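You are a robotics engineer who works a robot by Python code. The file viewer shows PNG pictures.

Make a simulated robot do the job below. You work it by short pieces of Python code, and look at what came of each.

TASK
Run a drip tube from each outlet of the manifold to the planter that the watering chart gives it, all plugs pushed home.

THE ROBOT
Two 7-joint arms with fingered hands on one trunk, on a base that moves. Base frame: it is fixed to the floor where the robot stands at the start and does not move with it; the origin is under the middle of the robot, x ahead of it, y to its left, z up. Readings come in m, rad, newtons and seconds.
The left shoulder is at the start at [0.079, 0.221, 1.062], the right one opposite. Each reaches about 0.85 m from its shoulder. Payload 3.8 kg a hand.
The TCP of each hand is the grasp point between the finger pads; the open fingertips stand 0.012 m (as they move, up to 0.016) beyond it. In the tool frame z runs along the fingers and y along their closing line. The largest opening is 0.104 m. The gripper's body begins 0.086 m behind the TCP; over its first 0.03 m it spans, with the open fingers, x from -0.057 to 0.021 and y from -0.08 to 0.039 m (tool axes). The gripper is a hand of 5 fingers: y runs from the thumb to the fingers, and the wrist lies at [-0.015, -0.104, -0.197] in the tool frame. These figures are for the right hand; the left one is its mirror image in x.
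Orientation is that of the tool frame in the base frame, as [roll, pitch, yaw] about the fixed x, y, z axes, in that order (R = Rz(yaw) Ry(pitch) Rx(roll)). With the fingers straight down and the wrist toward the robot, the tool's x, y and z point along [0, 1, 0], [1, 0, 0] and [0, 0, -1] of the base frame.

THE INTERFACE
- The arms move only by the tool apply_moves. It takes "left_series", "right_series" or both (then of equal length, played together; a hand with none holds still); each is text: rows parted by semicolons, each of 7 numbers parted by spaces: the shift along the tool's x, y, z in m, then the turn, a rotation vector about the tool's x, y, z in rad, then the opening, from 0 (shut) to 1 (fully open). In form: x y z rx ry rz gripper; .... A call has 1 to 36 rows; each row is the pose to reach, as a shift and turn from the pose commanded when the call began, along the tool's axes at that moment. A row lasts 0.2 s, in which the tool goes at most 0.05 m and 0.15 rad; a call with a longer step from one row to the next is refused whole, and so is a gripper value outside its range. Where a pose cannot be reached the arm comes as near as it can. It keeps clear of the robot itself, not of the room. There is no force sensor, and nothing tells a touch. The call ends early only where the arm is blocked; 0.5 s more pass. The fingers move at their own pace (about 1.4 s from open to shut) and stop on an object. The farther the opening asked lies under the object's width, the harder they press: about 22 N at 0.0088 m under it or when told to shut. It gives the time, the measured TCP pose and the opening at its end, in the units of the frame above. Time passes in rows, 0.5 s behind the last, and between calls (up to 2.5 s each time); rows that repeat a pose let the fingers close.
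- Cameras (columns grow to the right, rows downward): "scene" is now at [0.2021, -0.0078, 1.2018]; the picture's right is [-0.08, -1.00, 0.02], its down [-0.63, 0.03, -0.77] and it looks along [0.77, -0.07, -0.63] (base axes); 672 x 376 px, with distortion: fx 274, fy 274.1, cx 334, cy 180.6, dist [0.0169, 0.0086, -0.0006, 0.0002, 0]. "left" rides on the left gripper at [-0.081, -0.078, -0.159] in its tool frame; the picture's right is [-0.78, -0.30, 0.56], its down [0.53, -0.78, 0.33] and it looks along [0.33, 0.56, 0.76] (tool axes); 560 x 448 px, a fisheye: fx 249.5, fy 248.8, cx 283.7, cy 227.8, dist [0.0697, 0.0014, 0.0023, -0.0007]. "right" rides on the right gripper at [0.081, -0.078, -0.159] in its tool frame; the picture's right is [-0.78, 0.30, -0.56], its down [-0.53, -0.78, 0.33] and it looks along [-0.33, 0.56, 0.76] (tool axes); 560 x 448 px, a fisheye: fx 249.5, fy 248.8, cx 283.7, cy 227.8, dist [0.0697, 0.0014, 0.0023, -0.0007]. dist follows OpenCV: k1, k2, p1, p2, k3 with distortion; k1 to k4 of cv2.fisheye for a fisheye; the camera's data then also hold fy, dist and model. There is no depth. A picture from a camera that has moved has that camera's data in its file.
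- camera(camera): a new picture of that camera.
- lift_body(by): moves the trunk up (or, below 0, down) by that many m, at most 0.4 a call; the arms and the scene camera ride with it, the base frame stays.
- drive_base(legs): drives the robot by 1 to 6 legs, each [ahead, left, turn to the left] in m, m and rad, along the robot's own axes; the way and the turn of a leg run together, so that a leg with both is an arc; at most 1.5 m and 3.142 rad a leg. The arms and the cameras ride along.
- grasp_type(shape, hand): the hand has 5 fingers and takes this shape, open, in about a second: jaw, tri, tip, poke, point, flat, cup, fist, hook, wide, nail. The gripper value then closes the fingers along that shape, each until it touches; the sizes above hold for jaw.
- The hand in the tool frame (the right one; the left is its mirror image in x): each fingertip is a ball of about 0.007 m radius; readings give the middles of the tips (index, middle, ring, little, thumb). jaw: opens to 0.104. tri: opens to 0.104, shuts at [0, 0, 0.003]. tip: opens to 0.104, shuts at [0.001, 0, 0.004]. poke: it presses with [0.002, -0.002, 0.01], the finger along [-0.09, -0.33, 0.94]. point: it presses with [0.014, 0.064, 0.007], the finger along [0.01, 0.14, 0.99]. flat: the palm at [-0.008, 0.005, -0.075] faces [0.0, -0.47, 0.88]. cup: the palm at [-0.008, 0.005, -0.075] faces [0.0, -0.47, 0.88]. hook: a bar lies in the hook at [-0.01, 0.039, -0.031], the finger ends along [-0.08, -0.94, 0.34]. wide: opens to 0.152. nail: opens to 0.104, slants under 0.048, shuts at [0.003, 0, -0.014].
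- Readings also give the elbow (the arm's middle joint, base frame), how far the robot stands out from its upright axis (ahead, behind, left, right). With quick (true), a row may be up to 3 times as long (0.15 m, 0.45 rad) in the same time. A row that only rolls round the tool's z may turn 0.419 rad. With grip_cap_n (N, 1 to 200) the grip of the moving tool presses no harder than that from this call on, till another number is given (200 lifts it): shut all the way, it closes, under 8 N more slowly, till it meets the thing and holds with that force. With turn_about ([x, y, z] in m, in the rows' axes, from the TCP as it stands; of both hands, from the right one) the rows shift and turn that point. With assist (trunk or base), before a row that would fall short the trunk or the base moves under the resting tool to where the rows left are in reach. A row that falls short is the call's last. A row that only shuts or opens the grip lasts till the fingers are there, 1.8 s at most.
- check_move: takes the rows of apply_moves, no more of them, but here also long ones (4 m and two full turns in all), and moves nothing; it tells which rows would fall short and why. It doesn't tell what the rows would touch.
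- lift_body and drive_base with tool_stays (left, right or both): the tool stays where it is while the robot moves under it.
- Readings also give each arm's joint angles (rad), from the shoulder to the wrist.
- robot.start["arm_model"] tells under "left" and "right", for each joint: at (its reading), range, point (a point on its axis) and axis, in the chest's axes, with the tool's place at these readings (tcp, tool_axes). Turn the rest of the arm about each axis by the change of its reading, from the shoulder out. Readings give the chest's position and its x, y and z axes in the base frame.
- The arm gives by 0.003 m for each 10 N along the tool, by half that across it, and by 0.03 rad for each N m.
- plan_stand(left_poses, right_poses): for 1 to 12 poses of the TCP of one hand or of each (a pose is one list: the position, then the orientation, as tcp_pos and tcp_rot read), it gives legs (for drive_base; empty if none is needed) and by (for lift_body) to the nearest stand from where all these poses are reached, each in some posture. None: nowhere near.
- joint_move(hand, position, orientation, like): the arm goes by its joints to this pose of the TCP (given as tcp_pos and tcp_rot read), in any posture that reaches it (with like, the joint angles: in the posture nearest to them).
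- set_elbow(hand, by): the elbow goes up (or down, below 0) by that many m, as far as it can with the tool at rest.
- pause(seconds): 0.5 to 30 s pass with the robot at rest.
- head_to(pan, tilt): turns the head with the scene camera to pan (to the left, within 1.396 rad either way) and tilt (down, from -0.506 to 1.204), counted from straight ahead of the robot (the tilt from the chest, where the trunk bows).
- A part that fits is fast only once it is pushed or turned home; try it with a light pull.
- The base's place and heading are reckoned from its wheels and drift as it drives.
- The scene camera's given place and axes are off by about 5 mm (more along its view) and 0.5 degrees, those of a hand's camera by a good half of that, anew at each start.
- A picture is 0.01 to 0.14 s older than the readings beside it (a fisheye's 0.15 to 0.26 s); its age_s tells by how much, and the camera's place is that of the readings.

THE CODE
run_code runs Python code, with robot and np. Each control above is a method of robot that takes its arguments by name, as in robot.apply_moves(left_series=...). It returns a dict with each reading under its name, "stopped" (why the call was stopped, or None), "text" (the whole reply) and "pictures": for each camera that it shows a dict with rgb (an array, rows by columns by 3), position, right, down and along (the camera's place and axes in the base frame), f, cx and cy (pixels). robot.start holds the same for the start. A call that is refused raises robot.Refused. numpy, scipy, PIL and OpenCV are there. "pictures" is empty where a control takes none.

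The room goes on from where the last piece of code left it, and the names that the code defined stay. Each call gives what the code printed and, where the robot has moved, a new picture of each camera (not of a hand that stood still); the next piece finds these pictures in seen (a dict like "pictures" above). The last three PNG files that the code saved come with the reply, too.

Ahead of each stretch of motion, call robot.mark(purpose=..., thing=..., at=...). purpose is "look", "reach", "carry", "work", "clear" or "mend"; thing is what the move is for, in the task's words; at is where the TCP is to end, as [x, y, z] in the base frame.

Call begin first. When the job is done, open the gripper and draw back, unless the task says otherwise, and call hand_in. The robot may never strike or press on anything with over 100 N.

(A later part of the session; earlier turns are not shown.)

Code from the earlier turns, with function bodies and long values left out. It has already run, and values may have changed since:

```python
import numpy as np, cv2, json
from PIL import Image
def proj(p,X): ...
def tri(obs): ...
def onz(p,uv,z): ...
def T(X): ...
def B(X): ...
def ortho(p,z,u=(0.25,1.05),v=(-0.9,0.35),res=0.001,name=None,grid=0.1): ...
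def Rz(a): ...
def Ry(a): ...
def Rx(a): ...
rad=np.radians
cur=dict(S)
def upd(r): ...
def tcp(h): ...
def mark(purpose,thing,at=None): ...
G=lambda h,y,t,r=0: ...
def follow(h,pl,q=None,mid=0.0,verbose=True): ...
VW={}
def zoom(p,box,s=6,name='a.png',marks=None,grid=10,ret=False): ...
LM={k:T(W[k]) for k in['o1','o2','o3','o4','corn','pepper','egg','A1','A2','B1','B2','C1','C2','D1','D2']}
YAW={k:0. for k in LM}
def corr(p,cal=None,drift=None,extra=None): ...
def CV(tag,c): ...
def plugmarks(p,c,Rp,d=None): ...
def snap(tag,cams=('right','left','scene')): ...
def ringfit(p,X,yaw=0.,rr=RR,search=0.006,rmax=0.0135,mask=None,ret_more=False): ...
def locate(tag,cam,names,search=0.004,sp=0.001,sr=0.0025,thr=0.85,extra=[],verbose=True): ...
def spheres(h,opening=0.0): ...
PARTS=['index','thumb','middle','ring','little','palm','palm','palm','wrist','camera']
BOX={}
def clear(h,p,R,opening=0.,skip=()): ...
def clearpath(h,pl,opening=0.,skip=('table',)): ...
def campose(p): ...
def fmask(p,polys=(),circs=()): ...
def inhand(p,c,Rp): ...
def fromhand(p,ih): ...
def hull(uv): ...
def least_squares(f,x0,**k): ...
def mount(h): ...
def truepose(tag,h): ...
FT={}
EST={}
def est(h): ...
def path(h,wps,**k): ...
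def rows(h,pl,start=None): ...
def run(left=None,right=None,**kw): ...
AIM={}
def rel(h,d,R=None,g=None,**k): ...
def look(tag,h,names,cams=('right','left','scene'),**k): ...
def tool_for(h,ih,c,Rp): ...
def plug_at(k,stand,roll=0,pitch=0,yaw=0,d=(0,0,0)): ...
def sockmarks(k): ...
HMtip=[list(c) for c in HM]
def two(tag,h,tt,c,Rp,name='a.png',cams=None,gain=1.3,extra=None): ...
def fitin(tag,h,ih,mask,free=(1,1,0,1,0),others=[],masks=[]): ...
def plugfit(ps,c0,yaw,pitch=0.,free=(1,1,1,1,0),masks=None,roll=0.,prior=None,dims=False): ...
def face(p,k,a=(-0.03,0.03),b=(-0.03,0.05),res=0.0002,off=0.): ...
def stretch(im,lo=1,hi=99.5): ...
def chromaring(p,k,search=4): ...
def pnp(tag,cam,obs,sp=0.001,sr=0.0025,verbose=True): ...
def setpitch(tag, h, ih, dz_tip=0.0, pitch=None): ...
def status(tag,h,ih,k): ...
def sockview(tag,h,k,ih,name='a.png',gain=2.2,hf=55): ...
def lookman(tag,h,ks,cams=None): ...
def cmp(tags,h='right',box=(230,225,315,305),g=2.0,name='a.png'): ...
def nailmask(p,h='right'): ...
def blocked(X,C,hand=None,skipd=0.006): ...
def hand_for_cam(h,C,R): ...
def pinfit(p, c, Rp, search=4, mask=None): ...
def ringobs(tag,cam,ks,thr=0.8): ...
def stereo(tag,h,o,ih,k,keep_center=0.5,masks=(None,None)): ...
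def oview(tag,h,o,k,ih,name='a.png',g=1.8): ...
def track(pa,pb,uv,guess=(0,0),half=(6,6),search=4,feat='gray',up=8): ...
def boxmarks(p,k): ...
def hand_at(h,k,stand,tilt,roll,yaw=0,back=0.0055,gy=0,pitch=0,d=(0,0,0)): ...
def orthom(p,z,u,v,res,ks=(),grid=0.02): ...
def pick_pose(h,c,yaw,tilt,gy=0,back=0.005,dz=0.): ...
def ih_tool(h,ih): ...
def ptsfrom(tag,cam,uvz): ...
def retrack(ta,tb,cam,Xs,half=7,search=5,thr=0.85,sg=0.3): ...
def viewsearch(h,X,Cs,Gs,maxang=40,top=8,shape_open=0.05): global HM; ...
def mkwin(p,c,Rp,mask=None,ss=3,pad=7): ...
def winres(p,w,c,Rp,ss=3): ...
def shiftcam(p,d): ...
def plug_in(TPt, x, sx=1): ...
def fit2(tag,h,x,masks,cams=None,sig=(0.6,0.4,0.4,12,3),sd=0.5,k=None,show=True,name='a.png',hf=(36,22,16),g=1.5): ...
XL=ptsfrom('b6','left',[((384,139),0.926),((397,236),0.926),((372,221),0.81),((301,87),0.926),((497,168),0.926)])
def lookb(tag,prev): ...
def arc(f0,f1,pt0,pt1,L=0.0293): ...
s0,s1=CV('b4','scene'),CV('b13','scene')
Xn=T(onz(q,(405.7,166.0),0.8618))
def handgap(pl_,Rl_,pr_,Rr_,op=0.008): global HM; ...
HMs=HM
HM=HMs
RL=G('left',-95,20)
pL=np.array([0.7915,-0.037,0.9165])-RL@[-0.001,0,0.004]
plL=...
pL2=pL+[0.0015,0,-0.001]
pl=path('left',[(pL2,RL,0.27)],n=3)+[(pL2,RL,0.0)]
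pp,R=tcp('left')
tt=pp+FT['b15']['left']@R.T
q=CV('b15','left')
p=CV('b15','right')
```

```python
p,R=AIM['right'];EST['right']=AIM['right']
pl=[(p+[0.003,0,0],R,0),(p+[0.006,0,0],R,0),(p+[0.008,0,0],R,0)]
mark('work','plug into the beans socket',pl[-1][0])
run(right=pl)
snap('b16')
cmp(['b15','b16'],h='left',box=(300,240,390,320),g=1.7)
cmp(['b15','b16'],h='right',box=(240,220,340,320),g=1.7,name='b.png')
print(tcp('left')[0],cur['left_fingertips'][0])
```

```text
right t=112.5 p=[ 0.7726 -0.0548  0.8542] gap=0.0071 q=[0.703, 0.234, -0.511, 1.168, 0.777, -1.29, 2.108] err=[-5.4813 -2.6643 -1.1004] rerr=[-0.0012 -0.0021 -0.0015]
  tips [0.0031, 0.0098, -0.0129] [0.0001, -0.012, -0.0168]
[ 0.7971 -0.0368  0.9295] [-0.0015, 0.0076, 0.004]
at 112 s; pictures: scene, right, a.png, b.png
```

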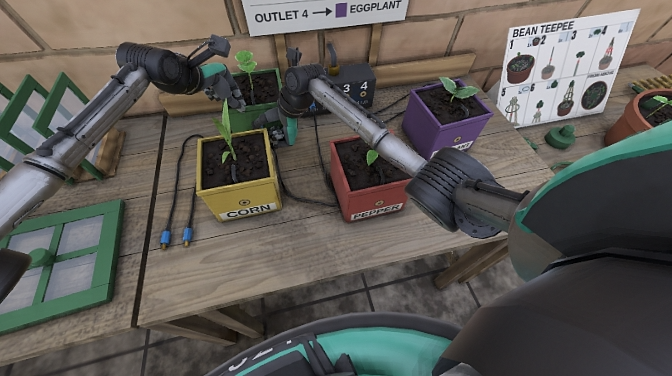

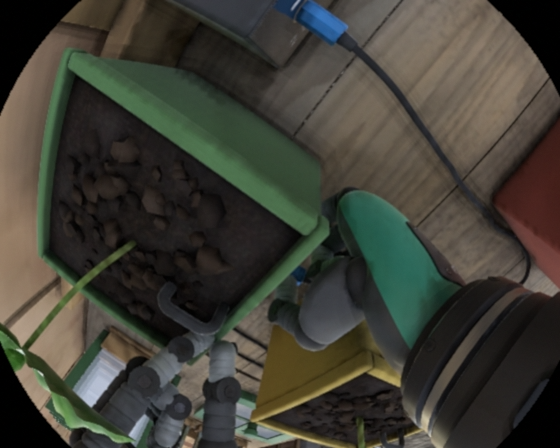

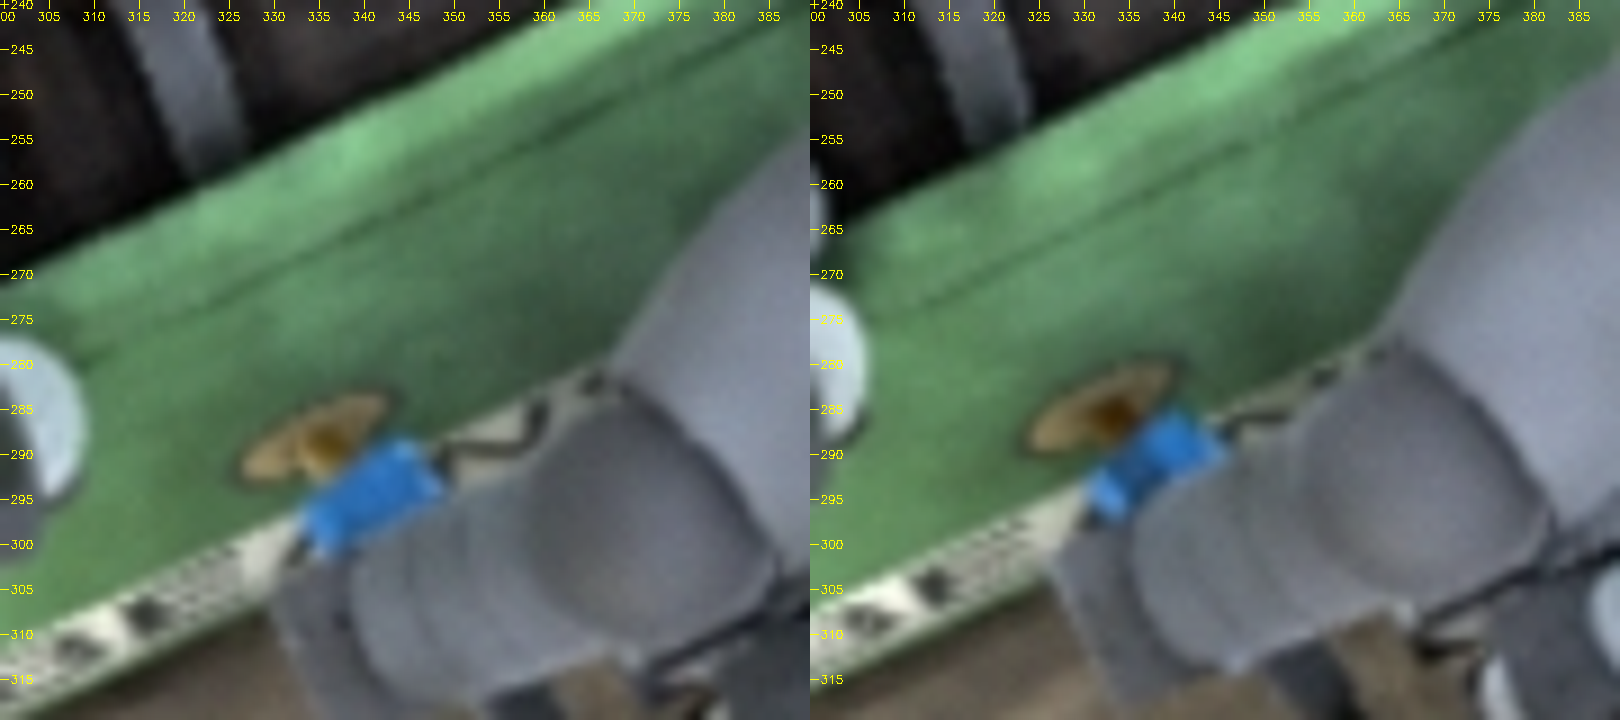

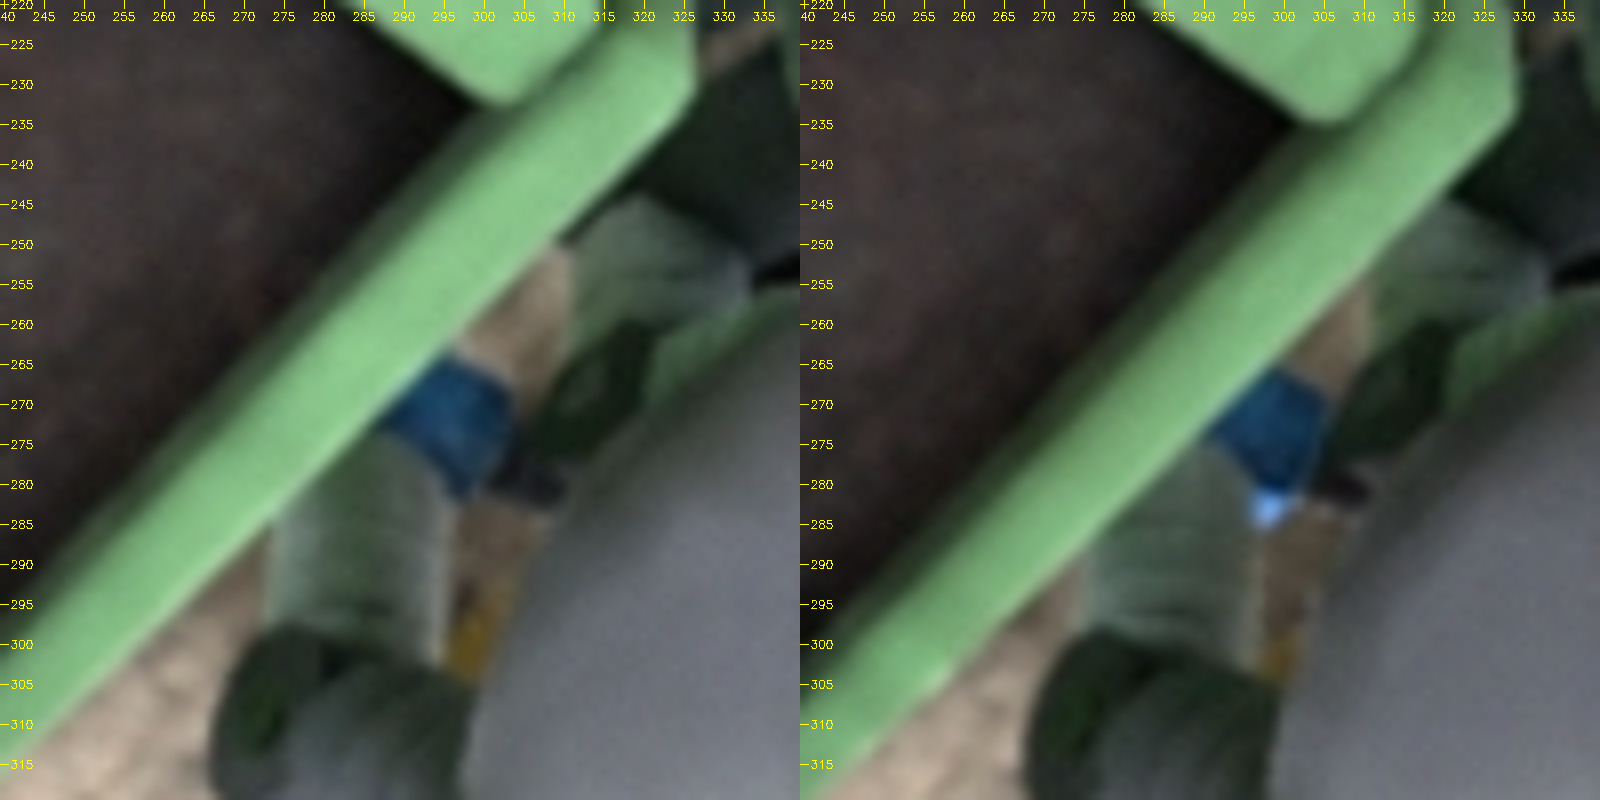

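```python
cmp(['j3','j4','j5','j6','j7'],box=(240,235,320,305),g=2.0)
for t in('j2','j3','j4','j5','j6','j7','k0','k1'):
    print(t,VW[t]['right']['tcp'][0],np.round(track(VW['j3']['right'],VW[t]['right'],(251,305),half=(7,7),search=26)[0],1),np.round(track(VW['j3']['right'],VW[t]['right'],(470,165),half=(9,9),search=20)[0],1),[np.round(track(VW['j2']['left'],VW[t]['left'],uv,half=(7,7),search=8)[0],1).tolist() for uv in((421,223),(486,228),(273,84))] if 'left' in VW[t] else '')
for t in('b15','b16'): print(t,[np.round(track(VW['b15']['left'],VW[t]['left'],uv,half=(7,7),search=8)[0],1).tolist() for uv in((233,416),(404,340),(333,287),(398,226),(327,145),(409,168),(258,83))])
for t in('b13','b15','b16'): print(t,[np.round(track(VW['b13']['right'],VW[t]['right'],uv,half=(7,7),search=10)[0],1).tolist() for uv in((303,234),(370,355),(492,192),(318,160),(335,35))],np.round(track(VW['b13']['scene'],VW[t]['scene'],(245,203),half=(7,7),search=5)[0],2))
cmp(['j3','j4','j5','j6','j7'],h='left',box=(405,85,465,140),g=2.0,name='b.png')
```

```text
j2 [ 0.8345 -0.2086  0.8419] [12.2  8.6] [-3.1 -0.8] [[0.0, 0.0], [0.0, 0.0], [0.0, 0.0]]
j3 [ 0.8401 -0.2081  0.8389] [0. 0.] [0. 0.] [[0.0, 0.0], [0.0, 0.0], [0.0, 0.0]]
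j4 [ 0.8431 -0.2101  0.8366] [13.6  6. ] [1.2 1.2] [[-0.2, 0.1], [-0.6, 0.1], [-0.1, 0.4]]
j5 [ 0.8519 -0.2087  0.8404] [13.4  7.9] [4.9 3.8] [[-0.8, -0.2], [-1.5, -0.6], [0.1, 0.4]]
j6 [ 0.8552 -0.2097  0.8382] [13.6  7.9] [6.2 5. ] [[-0.8, -0.1], [-1.2, -0.6], [0.0, 0.4]]
j7 [ 0.8553 -0.2095  0.8398] [14.   7.9] [6.8 4.9] [[-1.1, -0.5], [-2.4, -1.0], [0.1, 0.8]]
k0 [ 0.8541 -0.2087  0.8391] [14.6  8.4] [6.6 4.4] 
k1 [ 0.8522 -0.2091  0.8395] [12.2  8.6] [5.4 4.4] [[0.1, 0.1], [0.2, 0.0], [0.0, -0.1]]
b15 [[0.0, 0.0], [0.0, 0.0], [0.0, 0.0], [0.0, 0.0], [0.0, 0.0], [0.0, 0.0], [0.0, 0.0]]
b16 [[-1.5, -1.4], [-2.2, -0.5], [-0.8, 4.4], [-4.5, -3.4], [-3.6, -2.8], [-1.2, -1.5], [-1.6, -2.1]]
b13 [[0.0, 0.0], [0.0, 0.0], [0.0, 0.0], [0.0, 0.0], [0.0, 0.0]] [0. 0.]
b15 [[-0.2, -0.2], [0.1, 0.1], [-0.2, 0.2], [0.1, 0.1], [0.1, 0.5]] [-0.12 -0.25]
b16 [[2.9, 2.5], [5.1, 3.1], [0.1, 5.5], [-3.2, -2.2], [5.8, 4.9]] [-0.38 -0.25]
at 112 s; pictures: a.png, b.png
```

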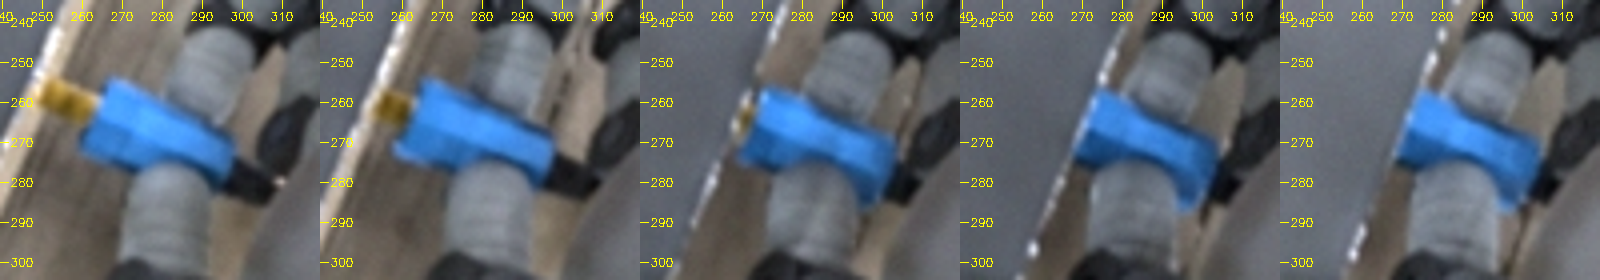

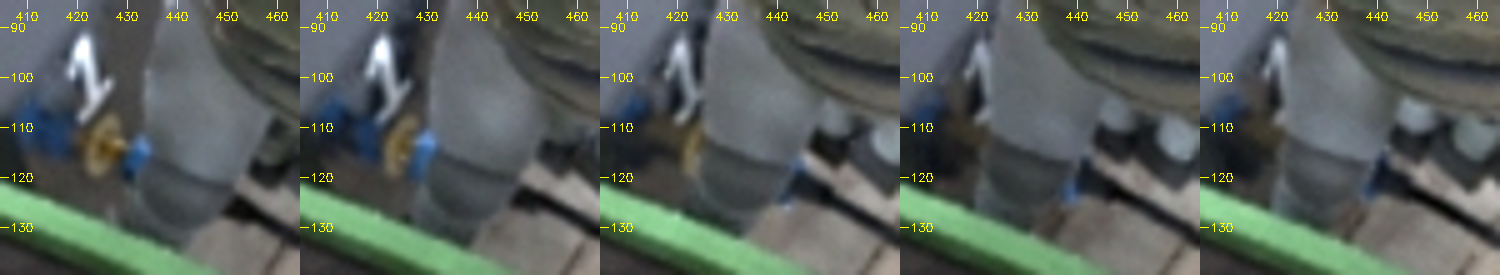

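```python
def ringpnp(tag,cam,k,poly,search=0.006,guess=None):
    q=corr(VW[tag][cam]);mk=fmask(q,polys=poly);f=ringfit(q,LM[k],YAW[k],search=search,mask=mk);print(tag,f[0],round(f[1],2));pnp(tag,cam,[(k,f[0],0.1)],verbose=False)
ringpnp('b12','left','beans',[[(404,168),(407,163),(416,158),(440,165),(430,200),(405,180)]])
ringpnp('b15','left','beans',[[(331,290),(337,286),(345,286.5),(360,290),(360,320),(330,320)]])
ringpnp('b16','left','beans',[[(329,287),(335,283),(342,283.5),(360,287),(360,320),(328,320)]])
q1,q2=CV('b12','left'),CV('b15','left')
m1=fmask(q1,polys=[[(417,171),(422,162),(440,160),(440,176),(432,177),(424,181),(420,179)]]);m2=fmask(q2,polys=[[(335,302.5),(342,298),(350,294.5),(380,280),(380,330),(320,330),(328,304)]])
c0=LM['beans']-[0.018,0.002,0]
w1,w2=mkwin(q1,c0,Rz(0.1),m1),mkwin(q2,c0,Rz(0.1),m2)
def pl_(z):
    Rp=Rz(rad(z[3]))@Ry(rad(z[4]))@Rx(rad(62));return LM['beans']+[0,z[1]*1e-3,z[2]*1e-3]-Rp[:,0]*(0.0131+z[0]*1e-3),Rp
def bres(p,w,c,Rp):
    return winres(p,(w[0],w[1],w[2][...,:1],w[3]),c,Rp)
s=least_squares(lambda z:np.r_[bres(q1,w1,*pl_(z)),bres(q2,w2,*pl_(z)),z[1:3]/0.7],np.array([5,0,0,5,0.]),jac='3-point');print('gap,dv,dz,yaw,pitch',np.round(s.x,1));c,Rp=pl_(s.x)
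ims=[]
for q,box in((q1,(392,150,442,200)),(q2,(318,272,368,322)),(CV('b16','left'),(316,269,366,319))):
    qq=dict(q,rgb=np.clip(q['rgb']*1.7,0,255).astype(np.uint8));ims.append(np.vstack([zoom(qq,box,12,marks=mk,ret=True) for mk in(plugmarks(q,c,Rp)+sockmarks('beans')(q),None)]))
Image.fromarray(np.hstack(ims)).save('a.png')
```

```text
b12 [405.0501 166.018 ] 0.62
b15 [334.2387 288.3296] 0.76
b16 [331.6154 284.9414] 0.64
gap,dv,dz,yaw,pitch [ 6.6 -0.6  1.5 10.  -4.2]
at 112 s; pictures: a.png
```

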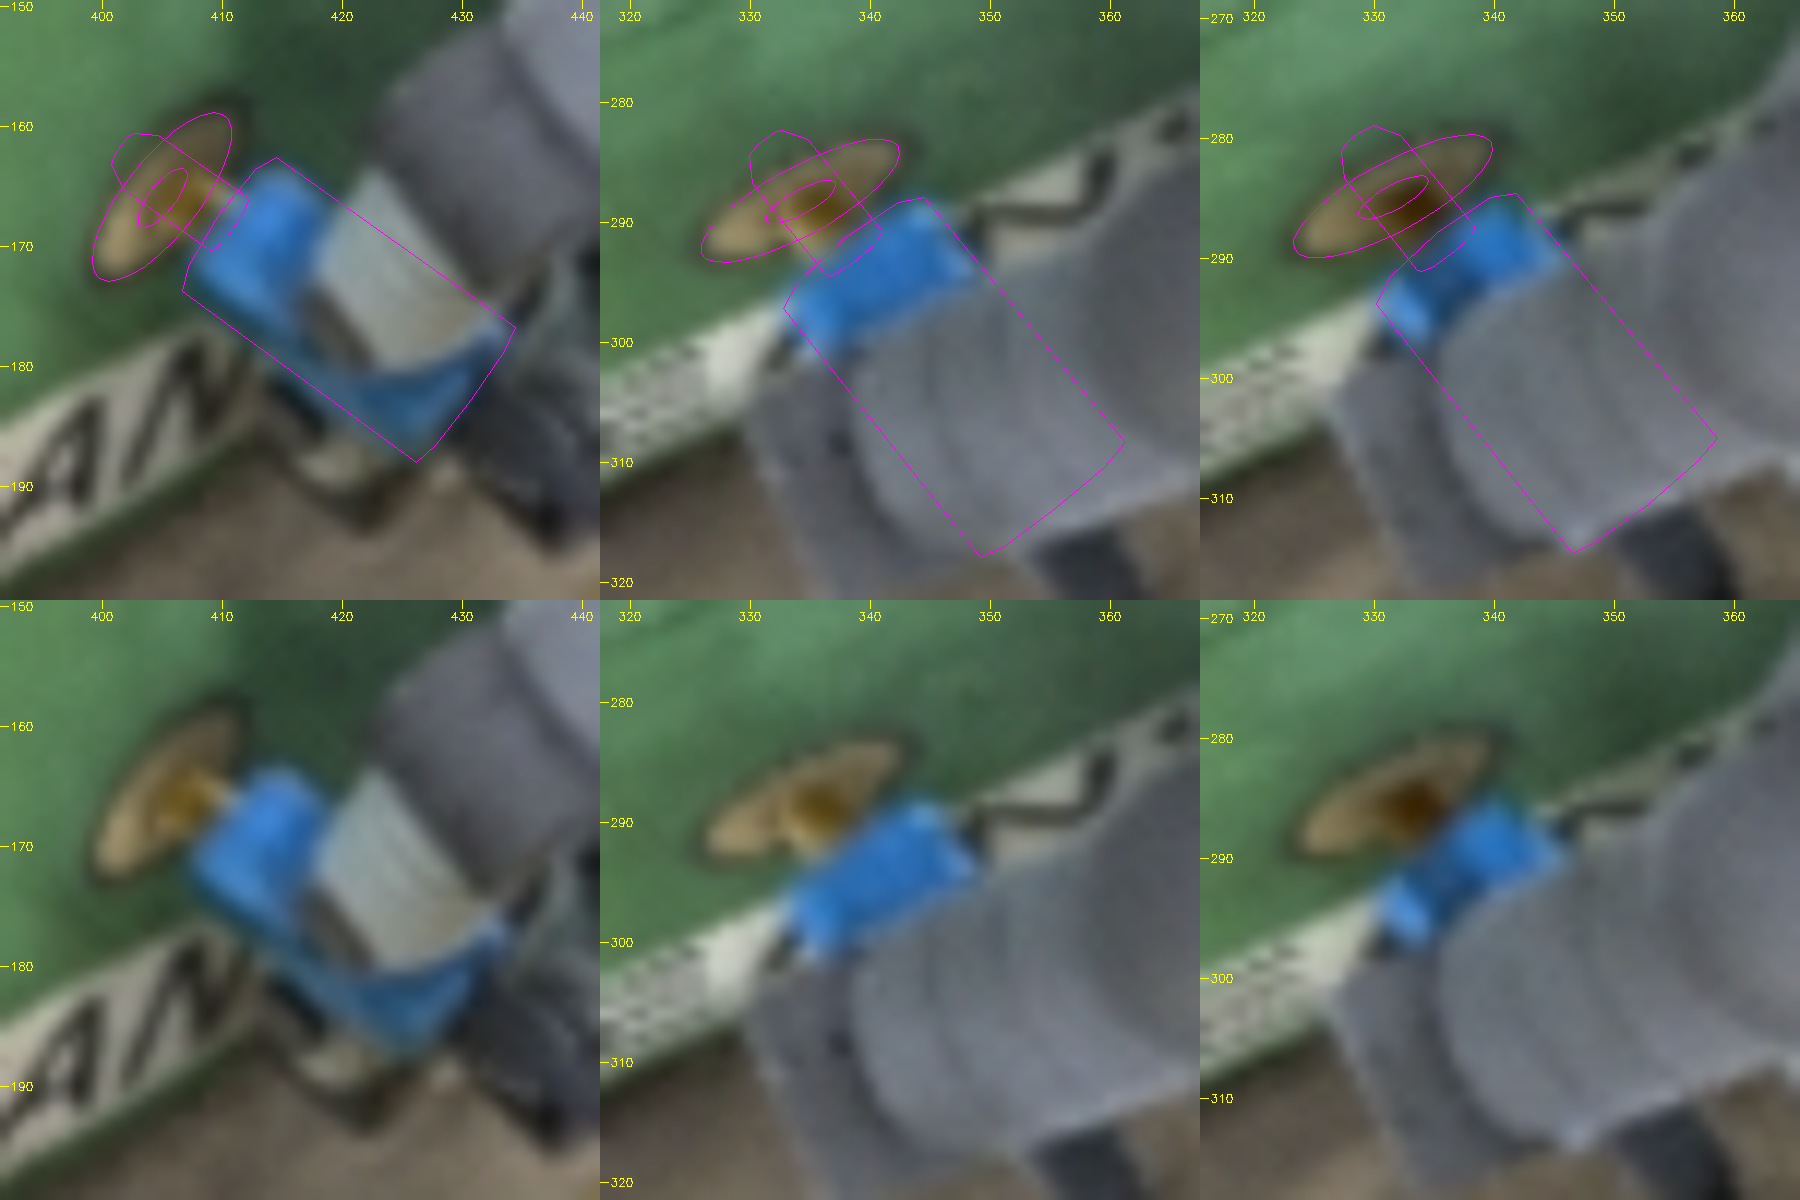

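```python
p,R=AIM['right'];EST['right']=AIM['right']
pl=[(p+[-0.004,0.001,0.0003],R,0),(p+[-0.006,0.004,0.0006],R,0),(p+[-0.006,0.006,0.0008],R,0)]
mark('work','plug into the beans socket',pl[-1][0])
run(right=pl)
snap('b17',('right','left'))
cmp(['b16','b17'],h='left',box=(315,265,375,325),g=1.7)
print([np.round(track(VW['b15']['left'],VW['b17']['left'],uv,half=(7,7),search=8)[0],1).tolist() for uv in((233,416),(404,340),(398,226),(327,145),(409,168))])
```

```text
right t=113.4 p=[ 0.7709 -0.0526  0.856 ] gap=0.0075 q=[0.698, 0.232, -0.511, 1.183, 0.77, -1.295, 2.121] err=[-1.1929 -6.4917 -0.1004] rerr=[-0.0013 -0.0041 -0.0015]
  tips [0.003, 0.0108, -0.0134] [0.002, -0.0113, -0.0174]
[[-2.2, 0.0], [-2.6, 0.6], [-4.4, -3.0], [-3.9, -2.5], [-1.5, -1.1]]
at 113 s; pictures: scene, a.png
```

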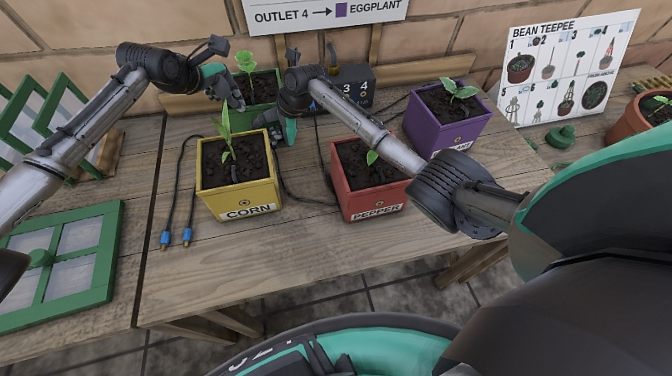

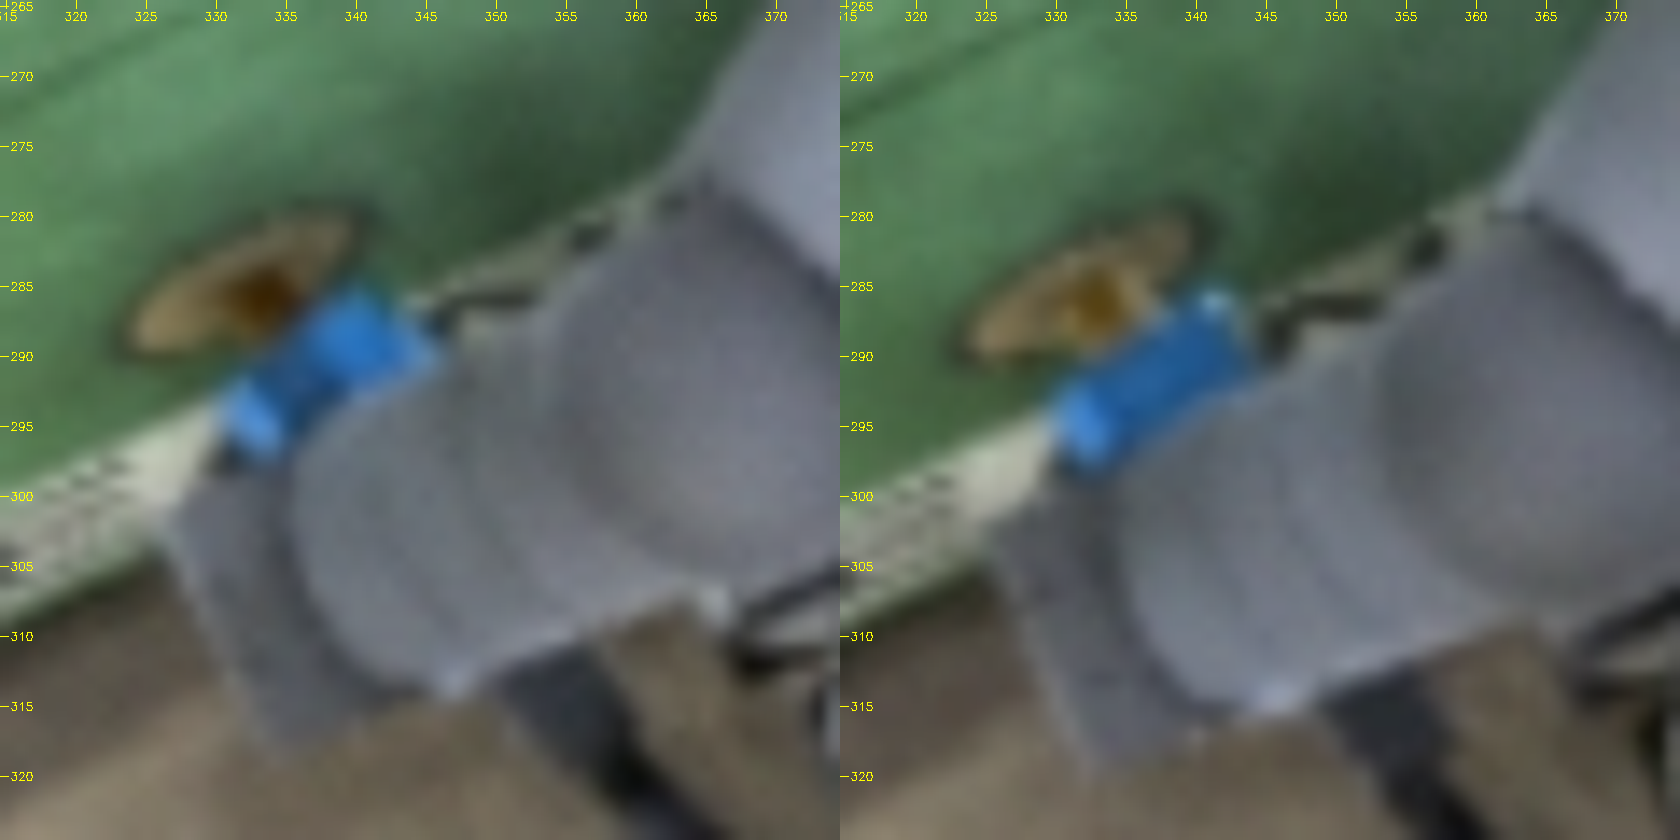

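```python
snap('b17s',('scene',))
Image.fromarray(np.clip(1.8*zoom(VW['b17']['left'],(300,230,470,380),8,ret=True),0,255).astype(np.uint8)).save('a.png')
Image.fromarray(np.clip(1.8*np.hstack([zoom(VW['b17s']['scene'],(240,90,320,190),8,ret=True),zoom(VW['b17']['right'],(240,180,440,380),4,ret=True)]),0,255).astype(np.uint8)).save('b.png')
locate('b17s','scene',['o4','pepper','egg','A1','A2']);s1=CV('b17s','scene')
for nm,uv in(('corn BL',(198,140)),('corn BR',(264,130)),('corn FR',(274,178)),('corn FL',(199,192))):
    d,qq=track(s0,s1,uv,half=(4,4),search=5);print(nm,round(qq,2),np.round((T(onz(s1,np.array(uv)+d,0.926))-T(onz(s0,uv,0.926)))*1000,1))
print(cur['right_fingertips'],clear('right',*tcp('right'))[:5])
```

```text
b17s scene  o4(0.1,-0.1|0.95) egg(0.1,-0.0|0.90) A1(0.0,0.2) A2(-0.0,0.0)
 ex [ 0.2637  0.0433 -0.1489  0.2866  0.1923 -0.1432] res [0.1 0.  0.1 0. ]
corn BL 0.93 [-0.3  0.1  0. ]
corn BR 0.89 [-1.2 -0.   0. ]
corn FR 0.94 [ 0.2 -2.   0. ]
corn FL 0.95 [0.6 0.  0. ]
[[0.003, 0.0108, -0.0134], [-0.0086, -0.0033, -0.0587], [-0.025, -0.0046, -0.0655], [-0.037, -0.0066, -0.0694], [0.002, -0.0113, -0.0174]] [(0.0044, 'beans', 'index'), (0.0051, 'corn', 'little'), (0.0097, 'beansrim', 'thumb'), (0.0259, 'table', 'index'), (0.0262, 'cornrim', 'little')]
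at 113 s; pictures: a.png, b.png
```

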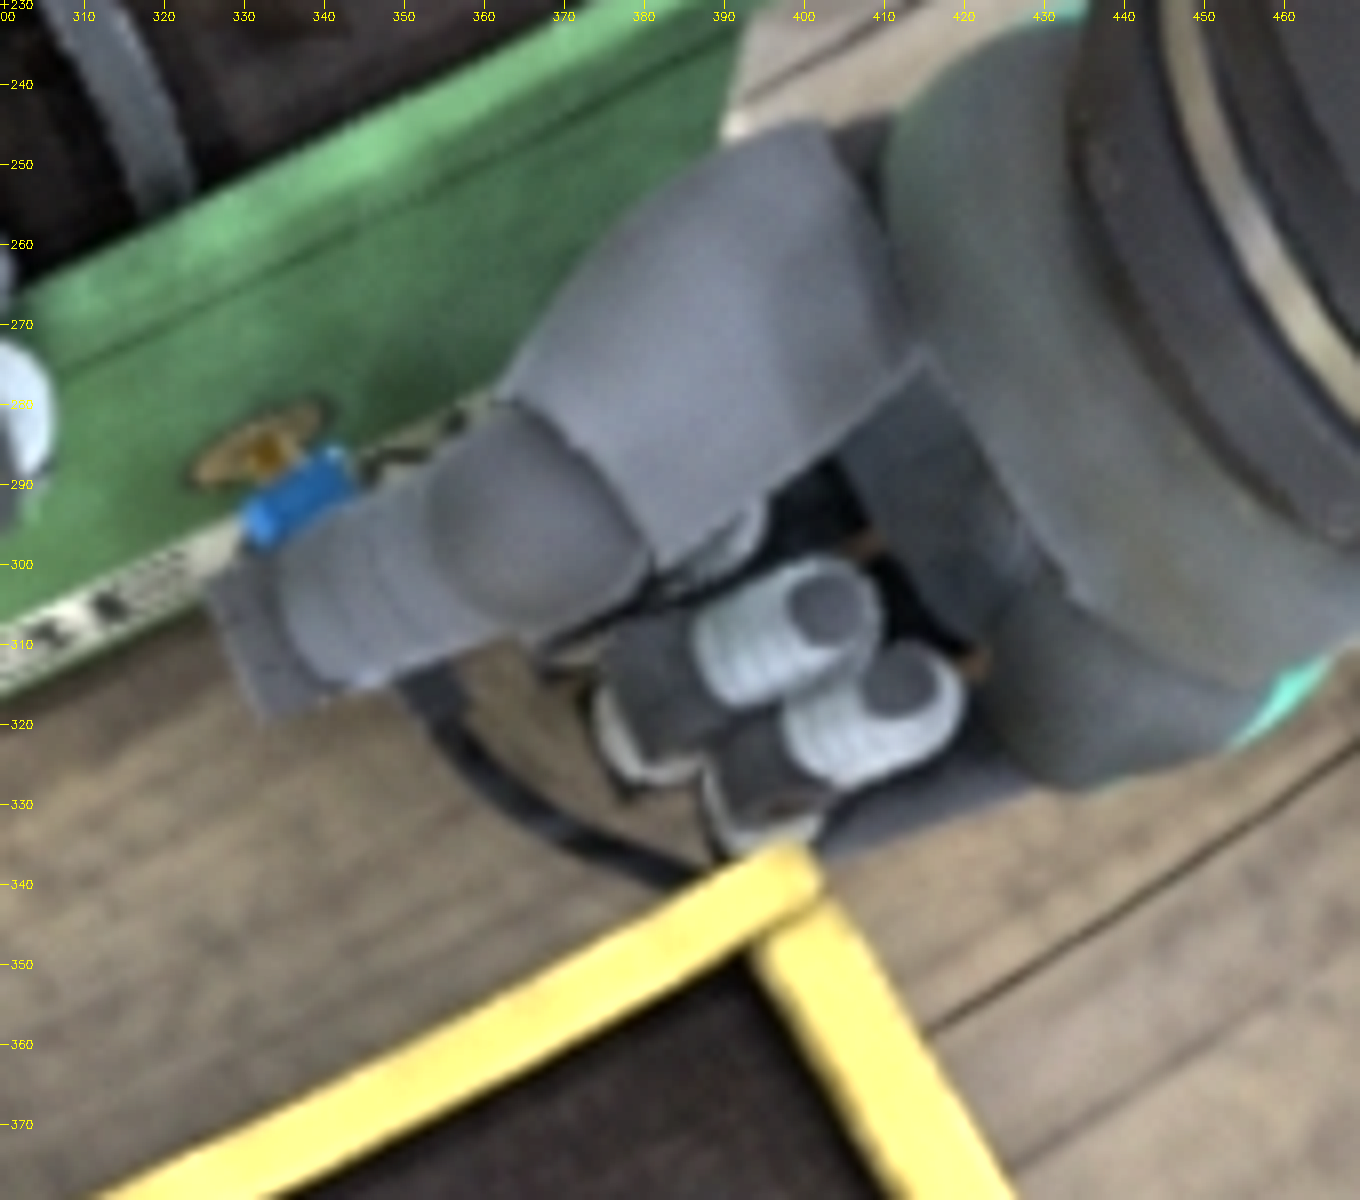

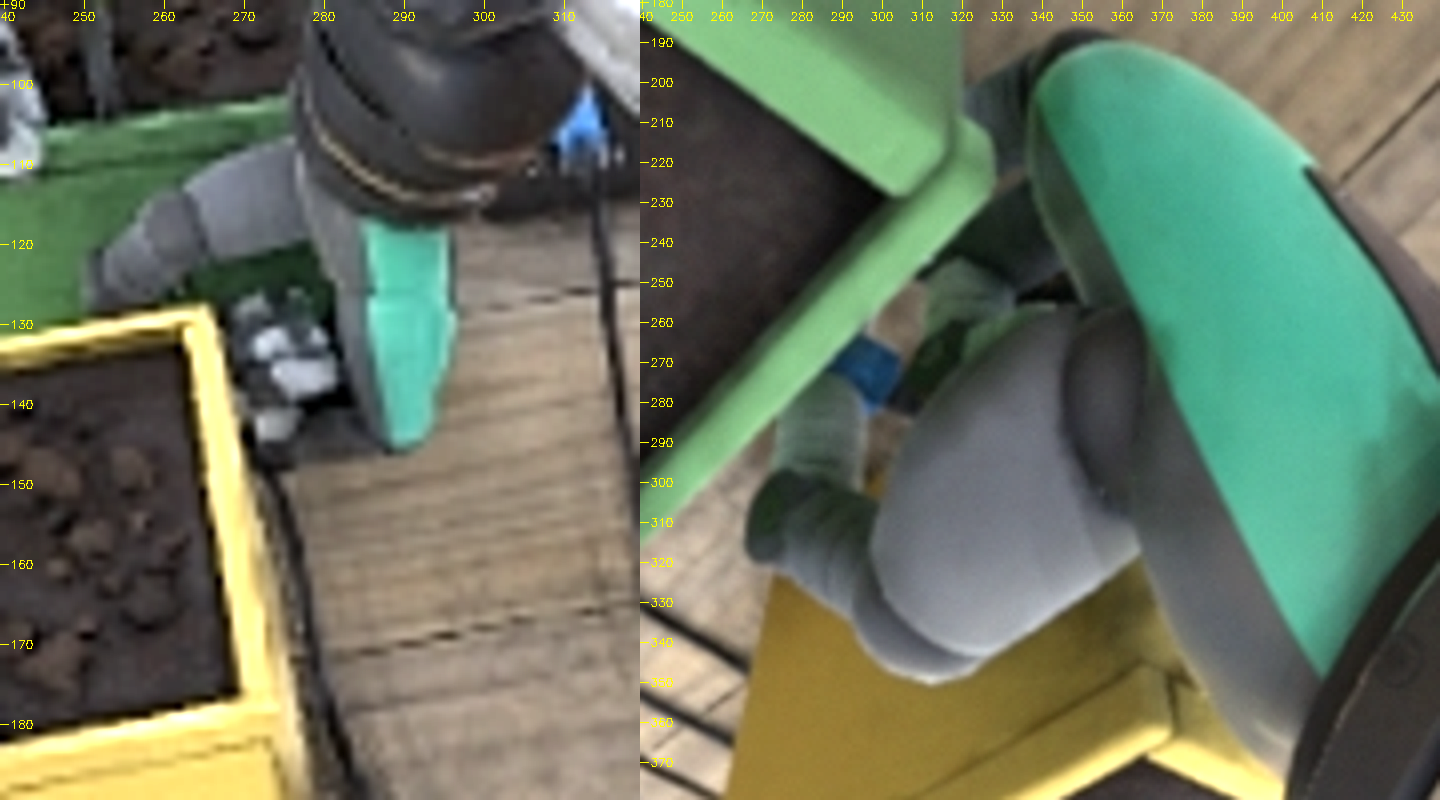

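```python
LM['beans']=LM['beans0']+[0.014,0.003,0]
q=CV('b17','left');print(T(q['position']))
print('corn rim corner',T(onz(q,(401,336),0.925)),'ring',T(onz(q,(331.6,285),0.8618)))
for nm,uv,z in(('little PIP',(395,330),0.85),('little DIP',(395,325),0.87),('little edge',(394,336),0.85),('ring PIP',(380,321),0.855),('tube',(386,339),0.85),('relief',(353,316),0.86)):
    print(nm,np.round(T(onz(q,uv,z)),4))
pp,R=tcp('right');s=spheres('right');X=pp+s[:,:3]@R.T
def vedge(p,u,v): return proj(p,B(np.c_[np.full(8,u),np.full(8,v),np.linspace(0.802,0.926,8)]))
mk=[proj(q,B(X[s[:,4]==j])) for j in range(5)]+[vedge(q,0.7125,-0.081),vedge(q,0.7165,-0.0845)]+list(proj(q,B(pp+np.array(cur['right_fingertips'])@R.T)))
a=zoom(dict(q,rgb=np.clip(q['rgb']*1.8,0,255).astype(np.uint8)),(315,265,425,365),8,marks=mk,ret=True)
q=s1;mk=[proj(q,B(X[s[:,4]==j])) for j in range(5)]+[vedge(q,0.7125,-0.081)]
b=zoom(dict(q,rgb=np.clip(q['rgb']*1.8,0,255).astype(np.uint8)),(245,115,295,165),16,marks=mk,ret=True)
Image.fromarray(np.hstack([a,b])).save('a.png')
```

```text
[ 0.713  -0.048   1.1047]
corn rim corner [ 0.7156 -0.0857  0.925 ] ring [ 0.7929 -0.0657  0.8618]
little PIP [ 0.7247 -0.0994  0.85  ]
little DIP [ 0.7276 -0.0976  0.87  ]
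little edge [ 0.7202 -0.0955  0.85  ]
ring PIP [ 0.7392 -0.0903  0.855 ]
tube [ 0.7215 -0.0874  0.85  ]
relief [ 0.7554 -0.0695  0.86  ]
at 113 s; pictures: a.png
```

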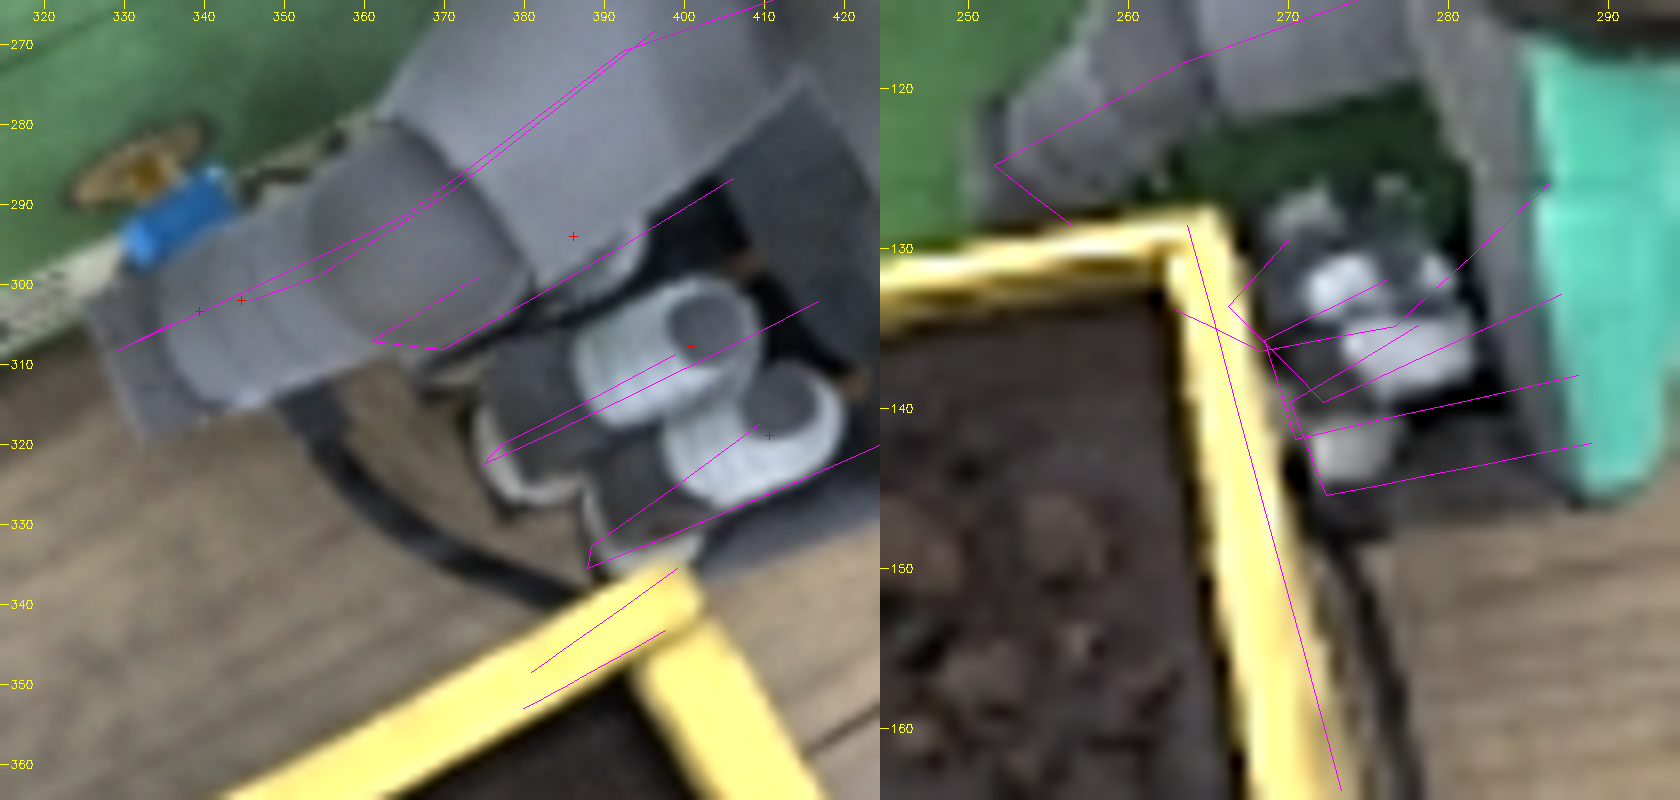

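```python
q=CV('b17','left')
a=ortho(q,0.924,(0.74,0.94),(-0.15,0.02),0.0002,grid=0.02)
b=ortho(dict(q,rgb=np.clip(q['rgb']*1.8,0,255).astype(np.uint8)),0.8618,(0.715,0.815),(-0.11,-0.025),0.0001,grid=0.01)
Image.fromarray(np.hstack([a,b])).save('a.png')
```

```text
at 113 s; pictures: a.png
```

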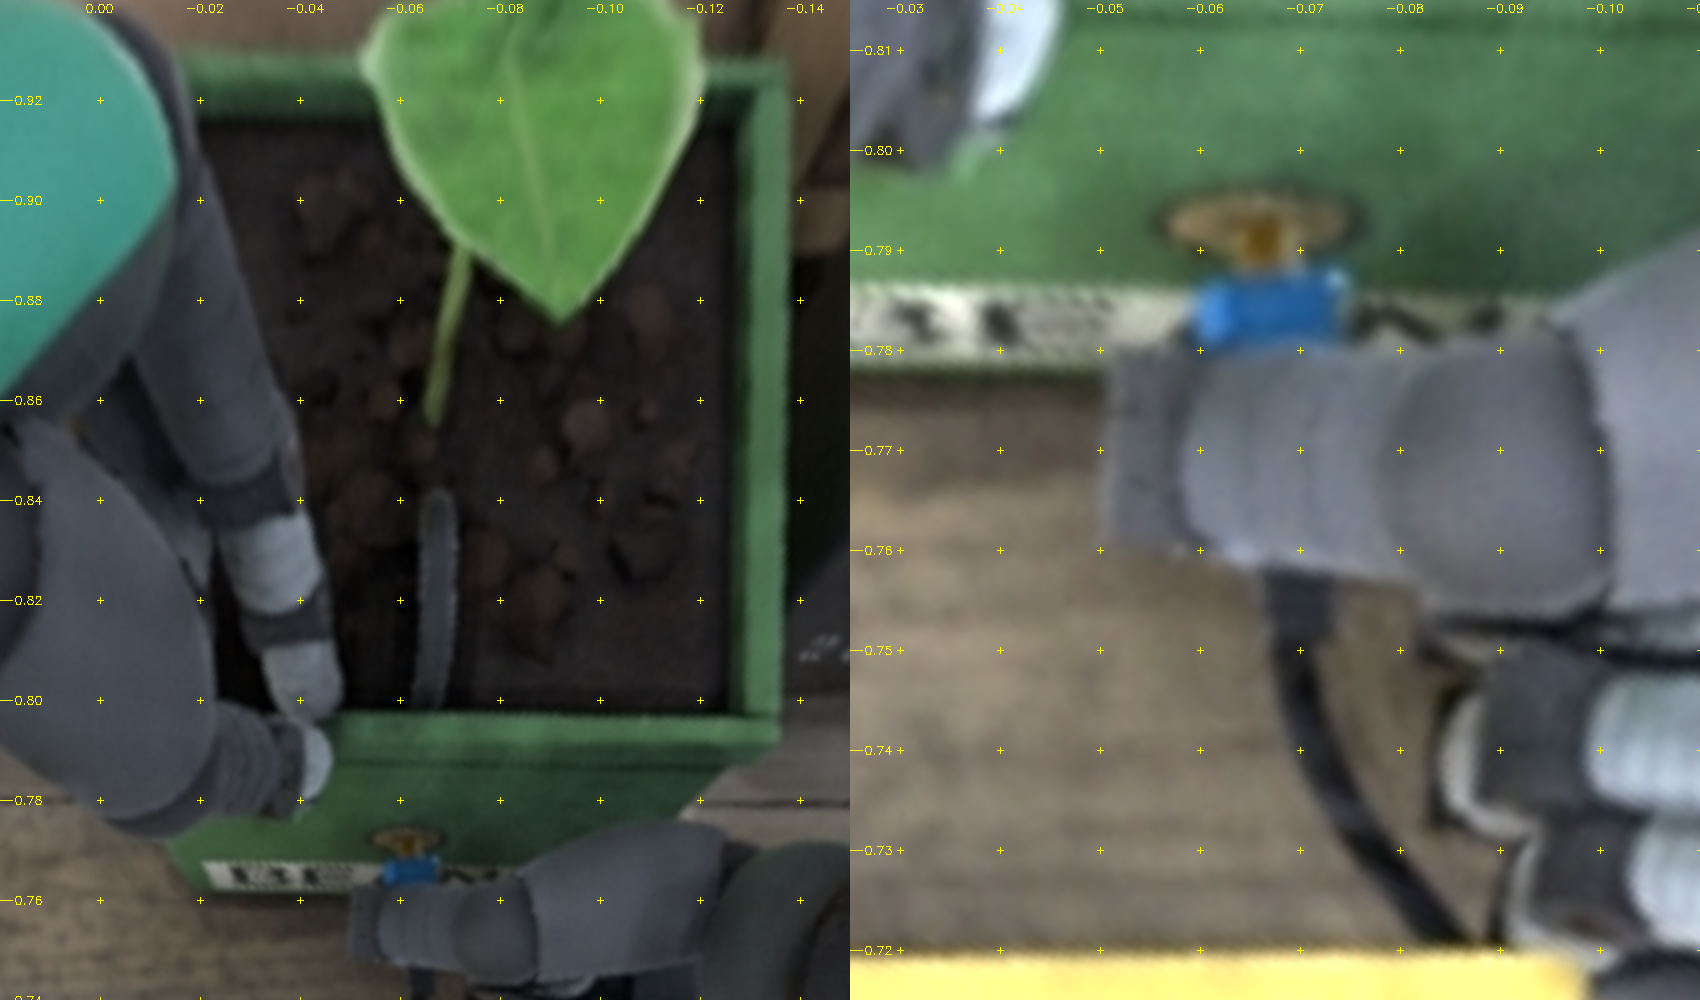

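```python
p,R=AIM['right'];EST['right']=AIM['right']
pl=[(p+[0,-0.0005,-0.0005],R,0)]*2
mark('work','plug into the beans socket',pl[-1][0])
run(right=pl,grip_cap_n=4)
snap('b18',('right','left'))
def topv(t,u=(0.735,0.805),v=(-0.10,-0.035),g=1.8):
    q=CV(t,'left');return ortho(dict(q,rgb=np.clip(q['rgb']*g,0,255).astype(np.uint8)),0.8618,u,v,0.0001,grid=0.01)
Image.fromarray(np.hstack([topv(t) for t in('b17','b18')])).save('a.png')
cmp(['b17','b18'],h='right',box=(260,235,330,305),g=1.7,name='b.png')
print([np.round(track(VW['b15']['left'],VW['b18']['left'],uv,half=(7,7),search=8)[0],1).tolist() for uv in((233,416),(404,340),(398,226),(327,145),(409,168))])
```

```text
right t=114.2 p=[ 0.7734 -0.051   0.8558] gap=0.0079 q=[0.7, 0.23, -0.511, 1.178, 0.77, -1.292, 2.115] err=[ 1.2547 -4.4363  0.1996] rerr=[-0.0014 -0.0051  0.0005]
  tips [0.003, 0.0108, -0.0134] [0.0025, -0.0121, -0.0155]
[[-2.1, -0.2], [-2.4, 0.1], [-4.4, -3.0], [-3.9, -2.5], [-1.4, -1.2]]
at 114 s; pictures: scene, a.png, b.png
```

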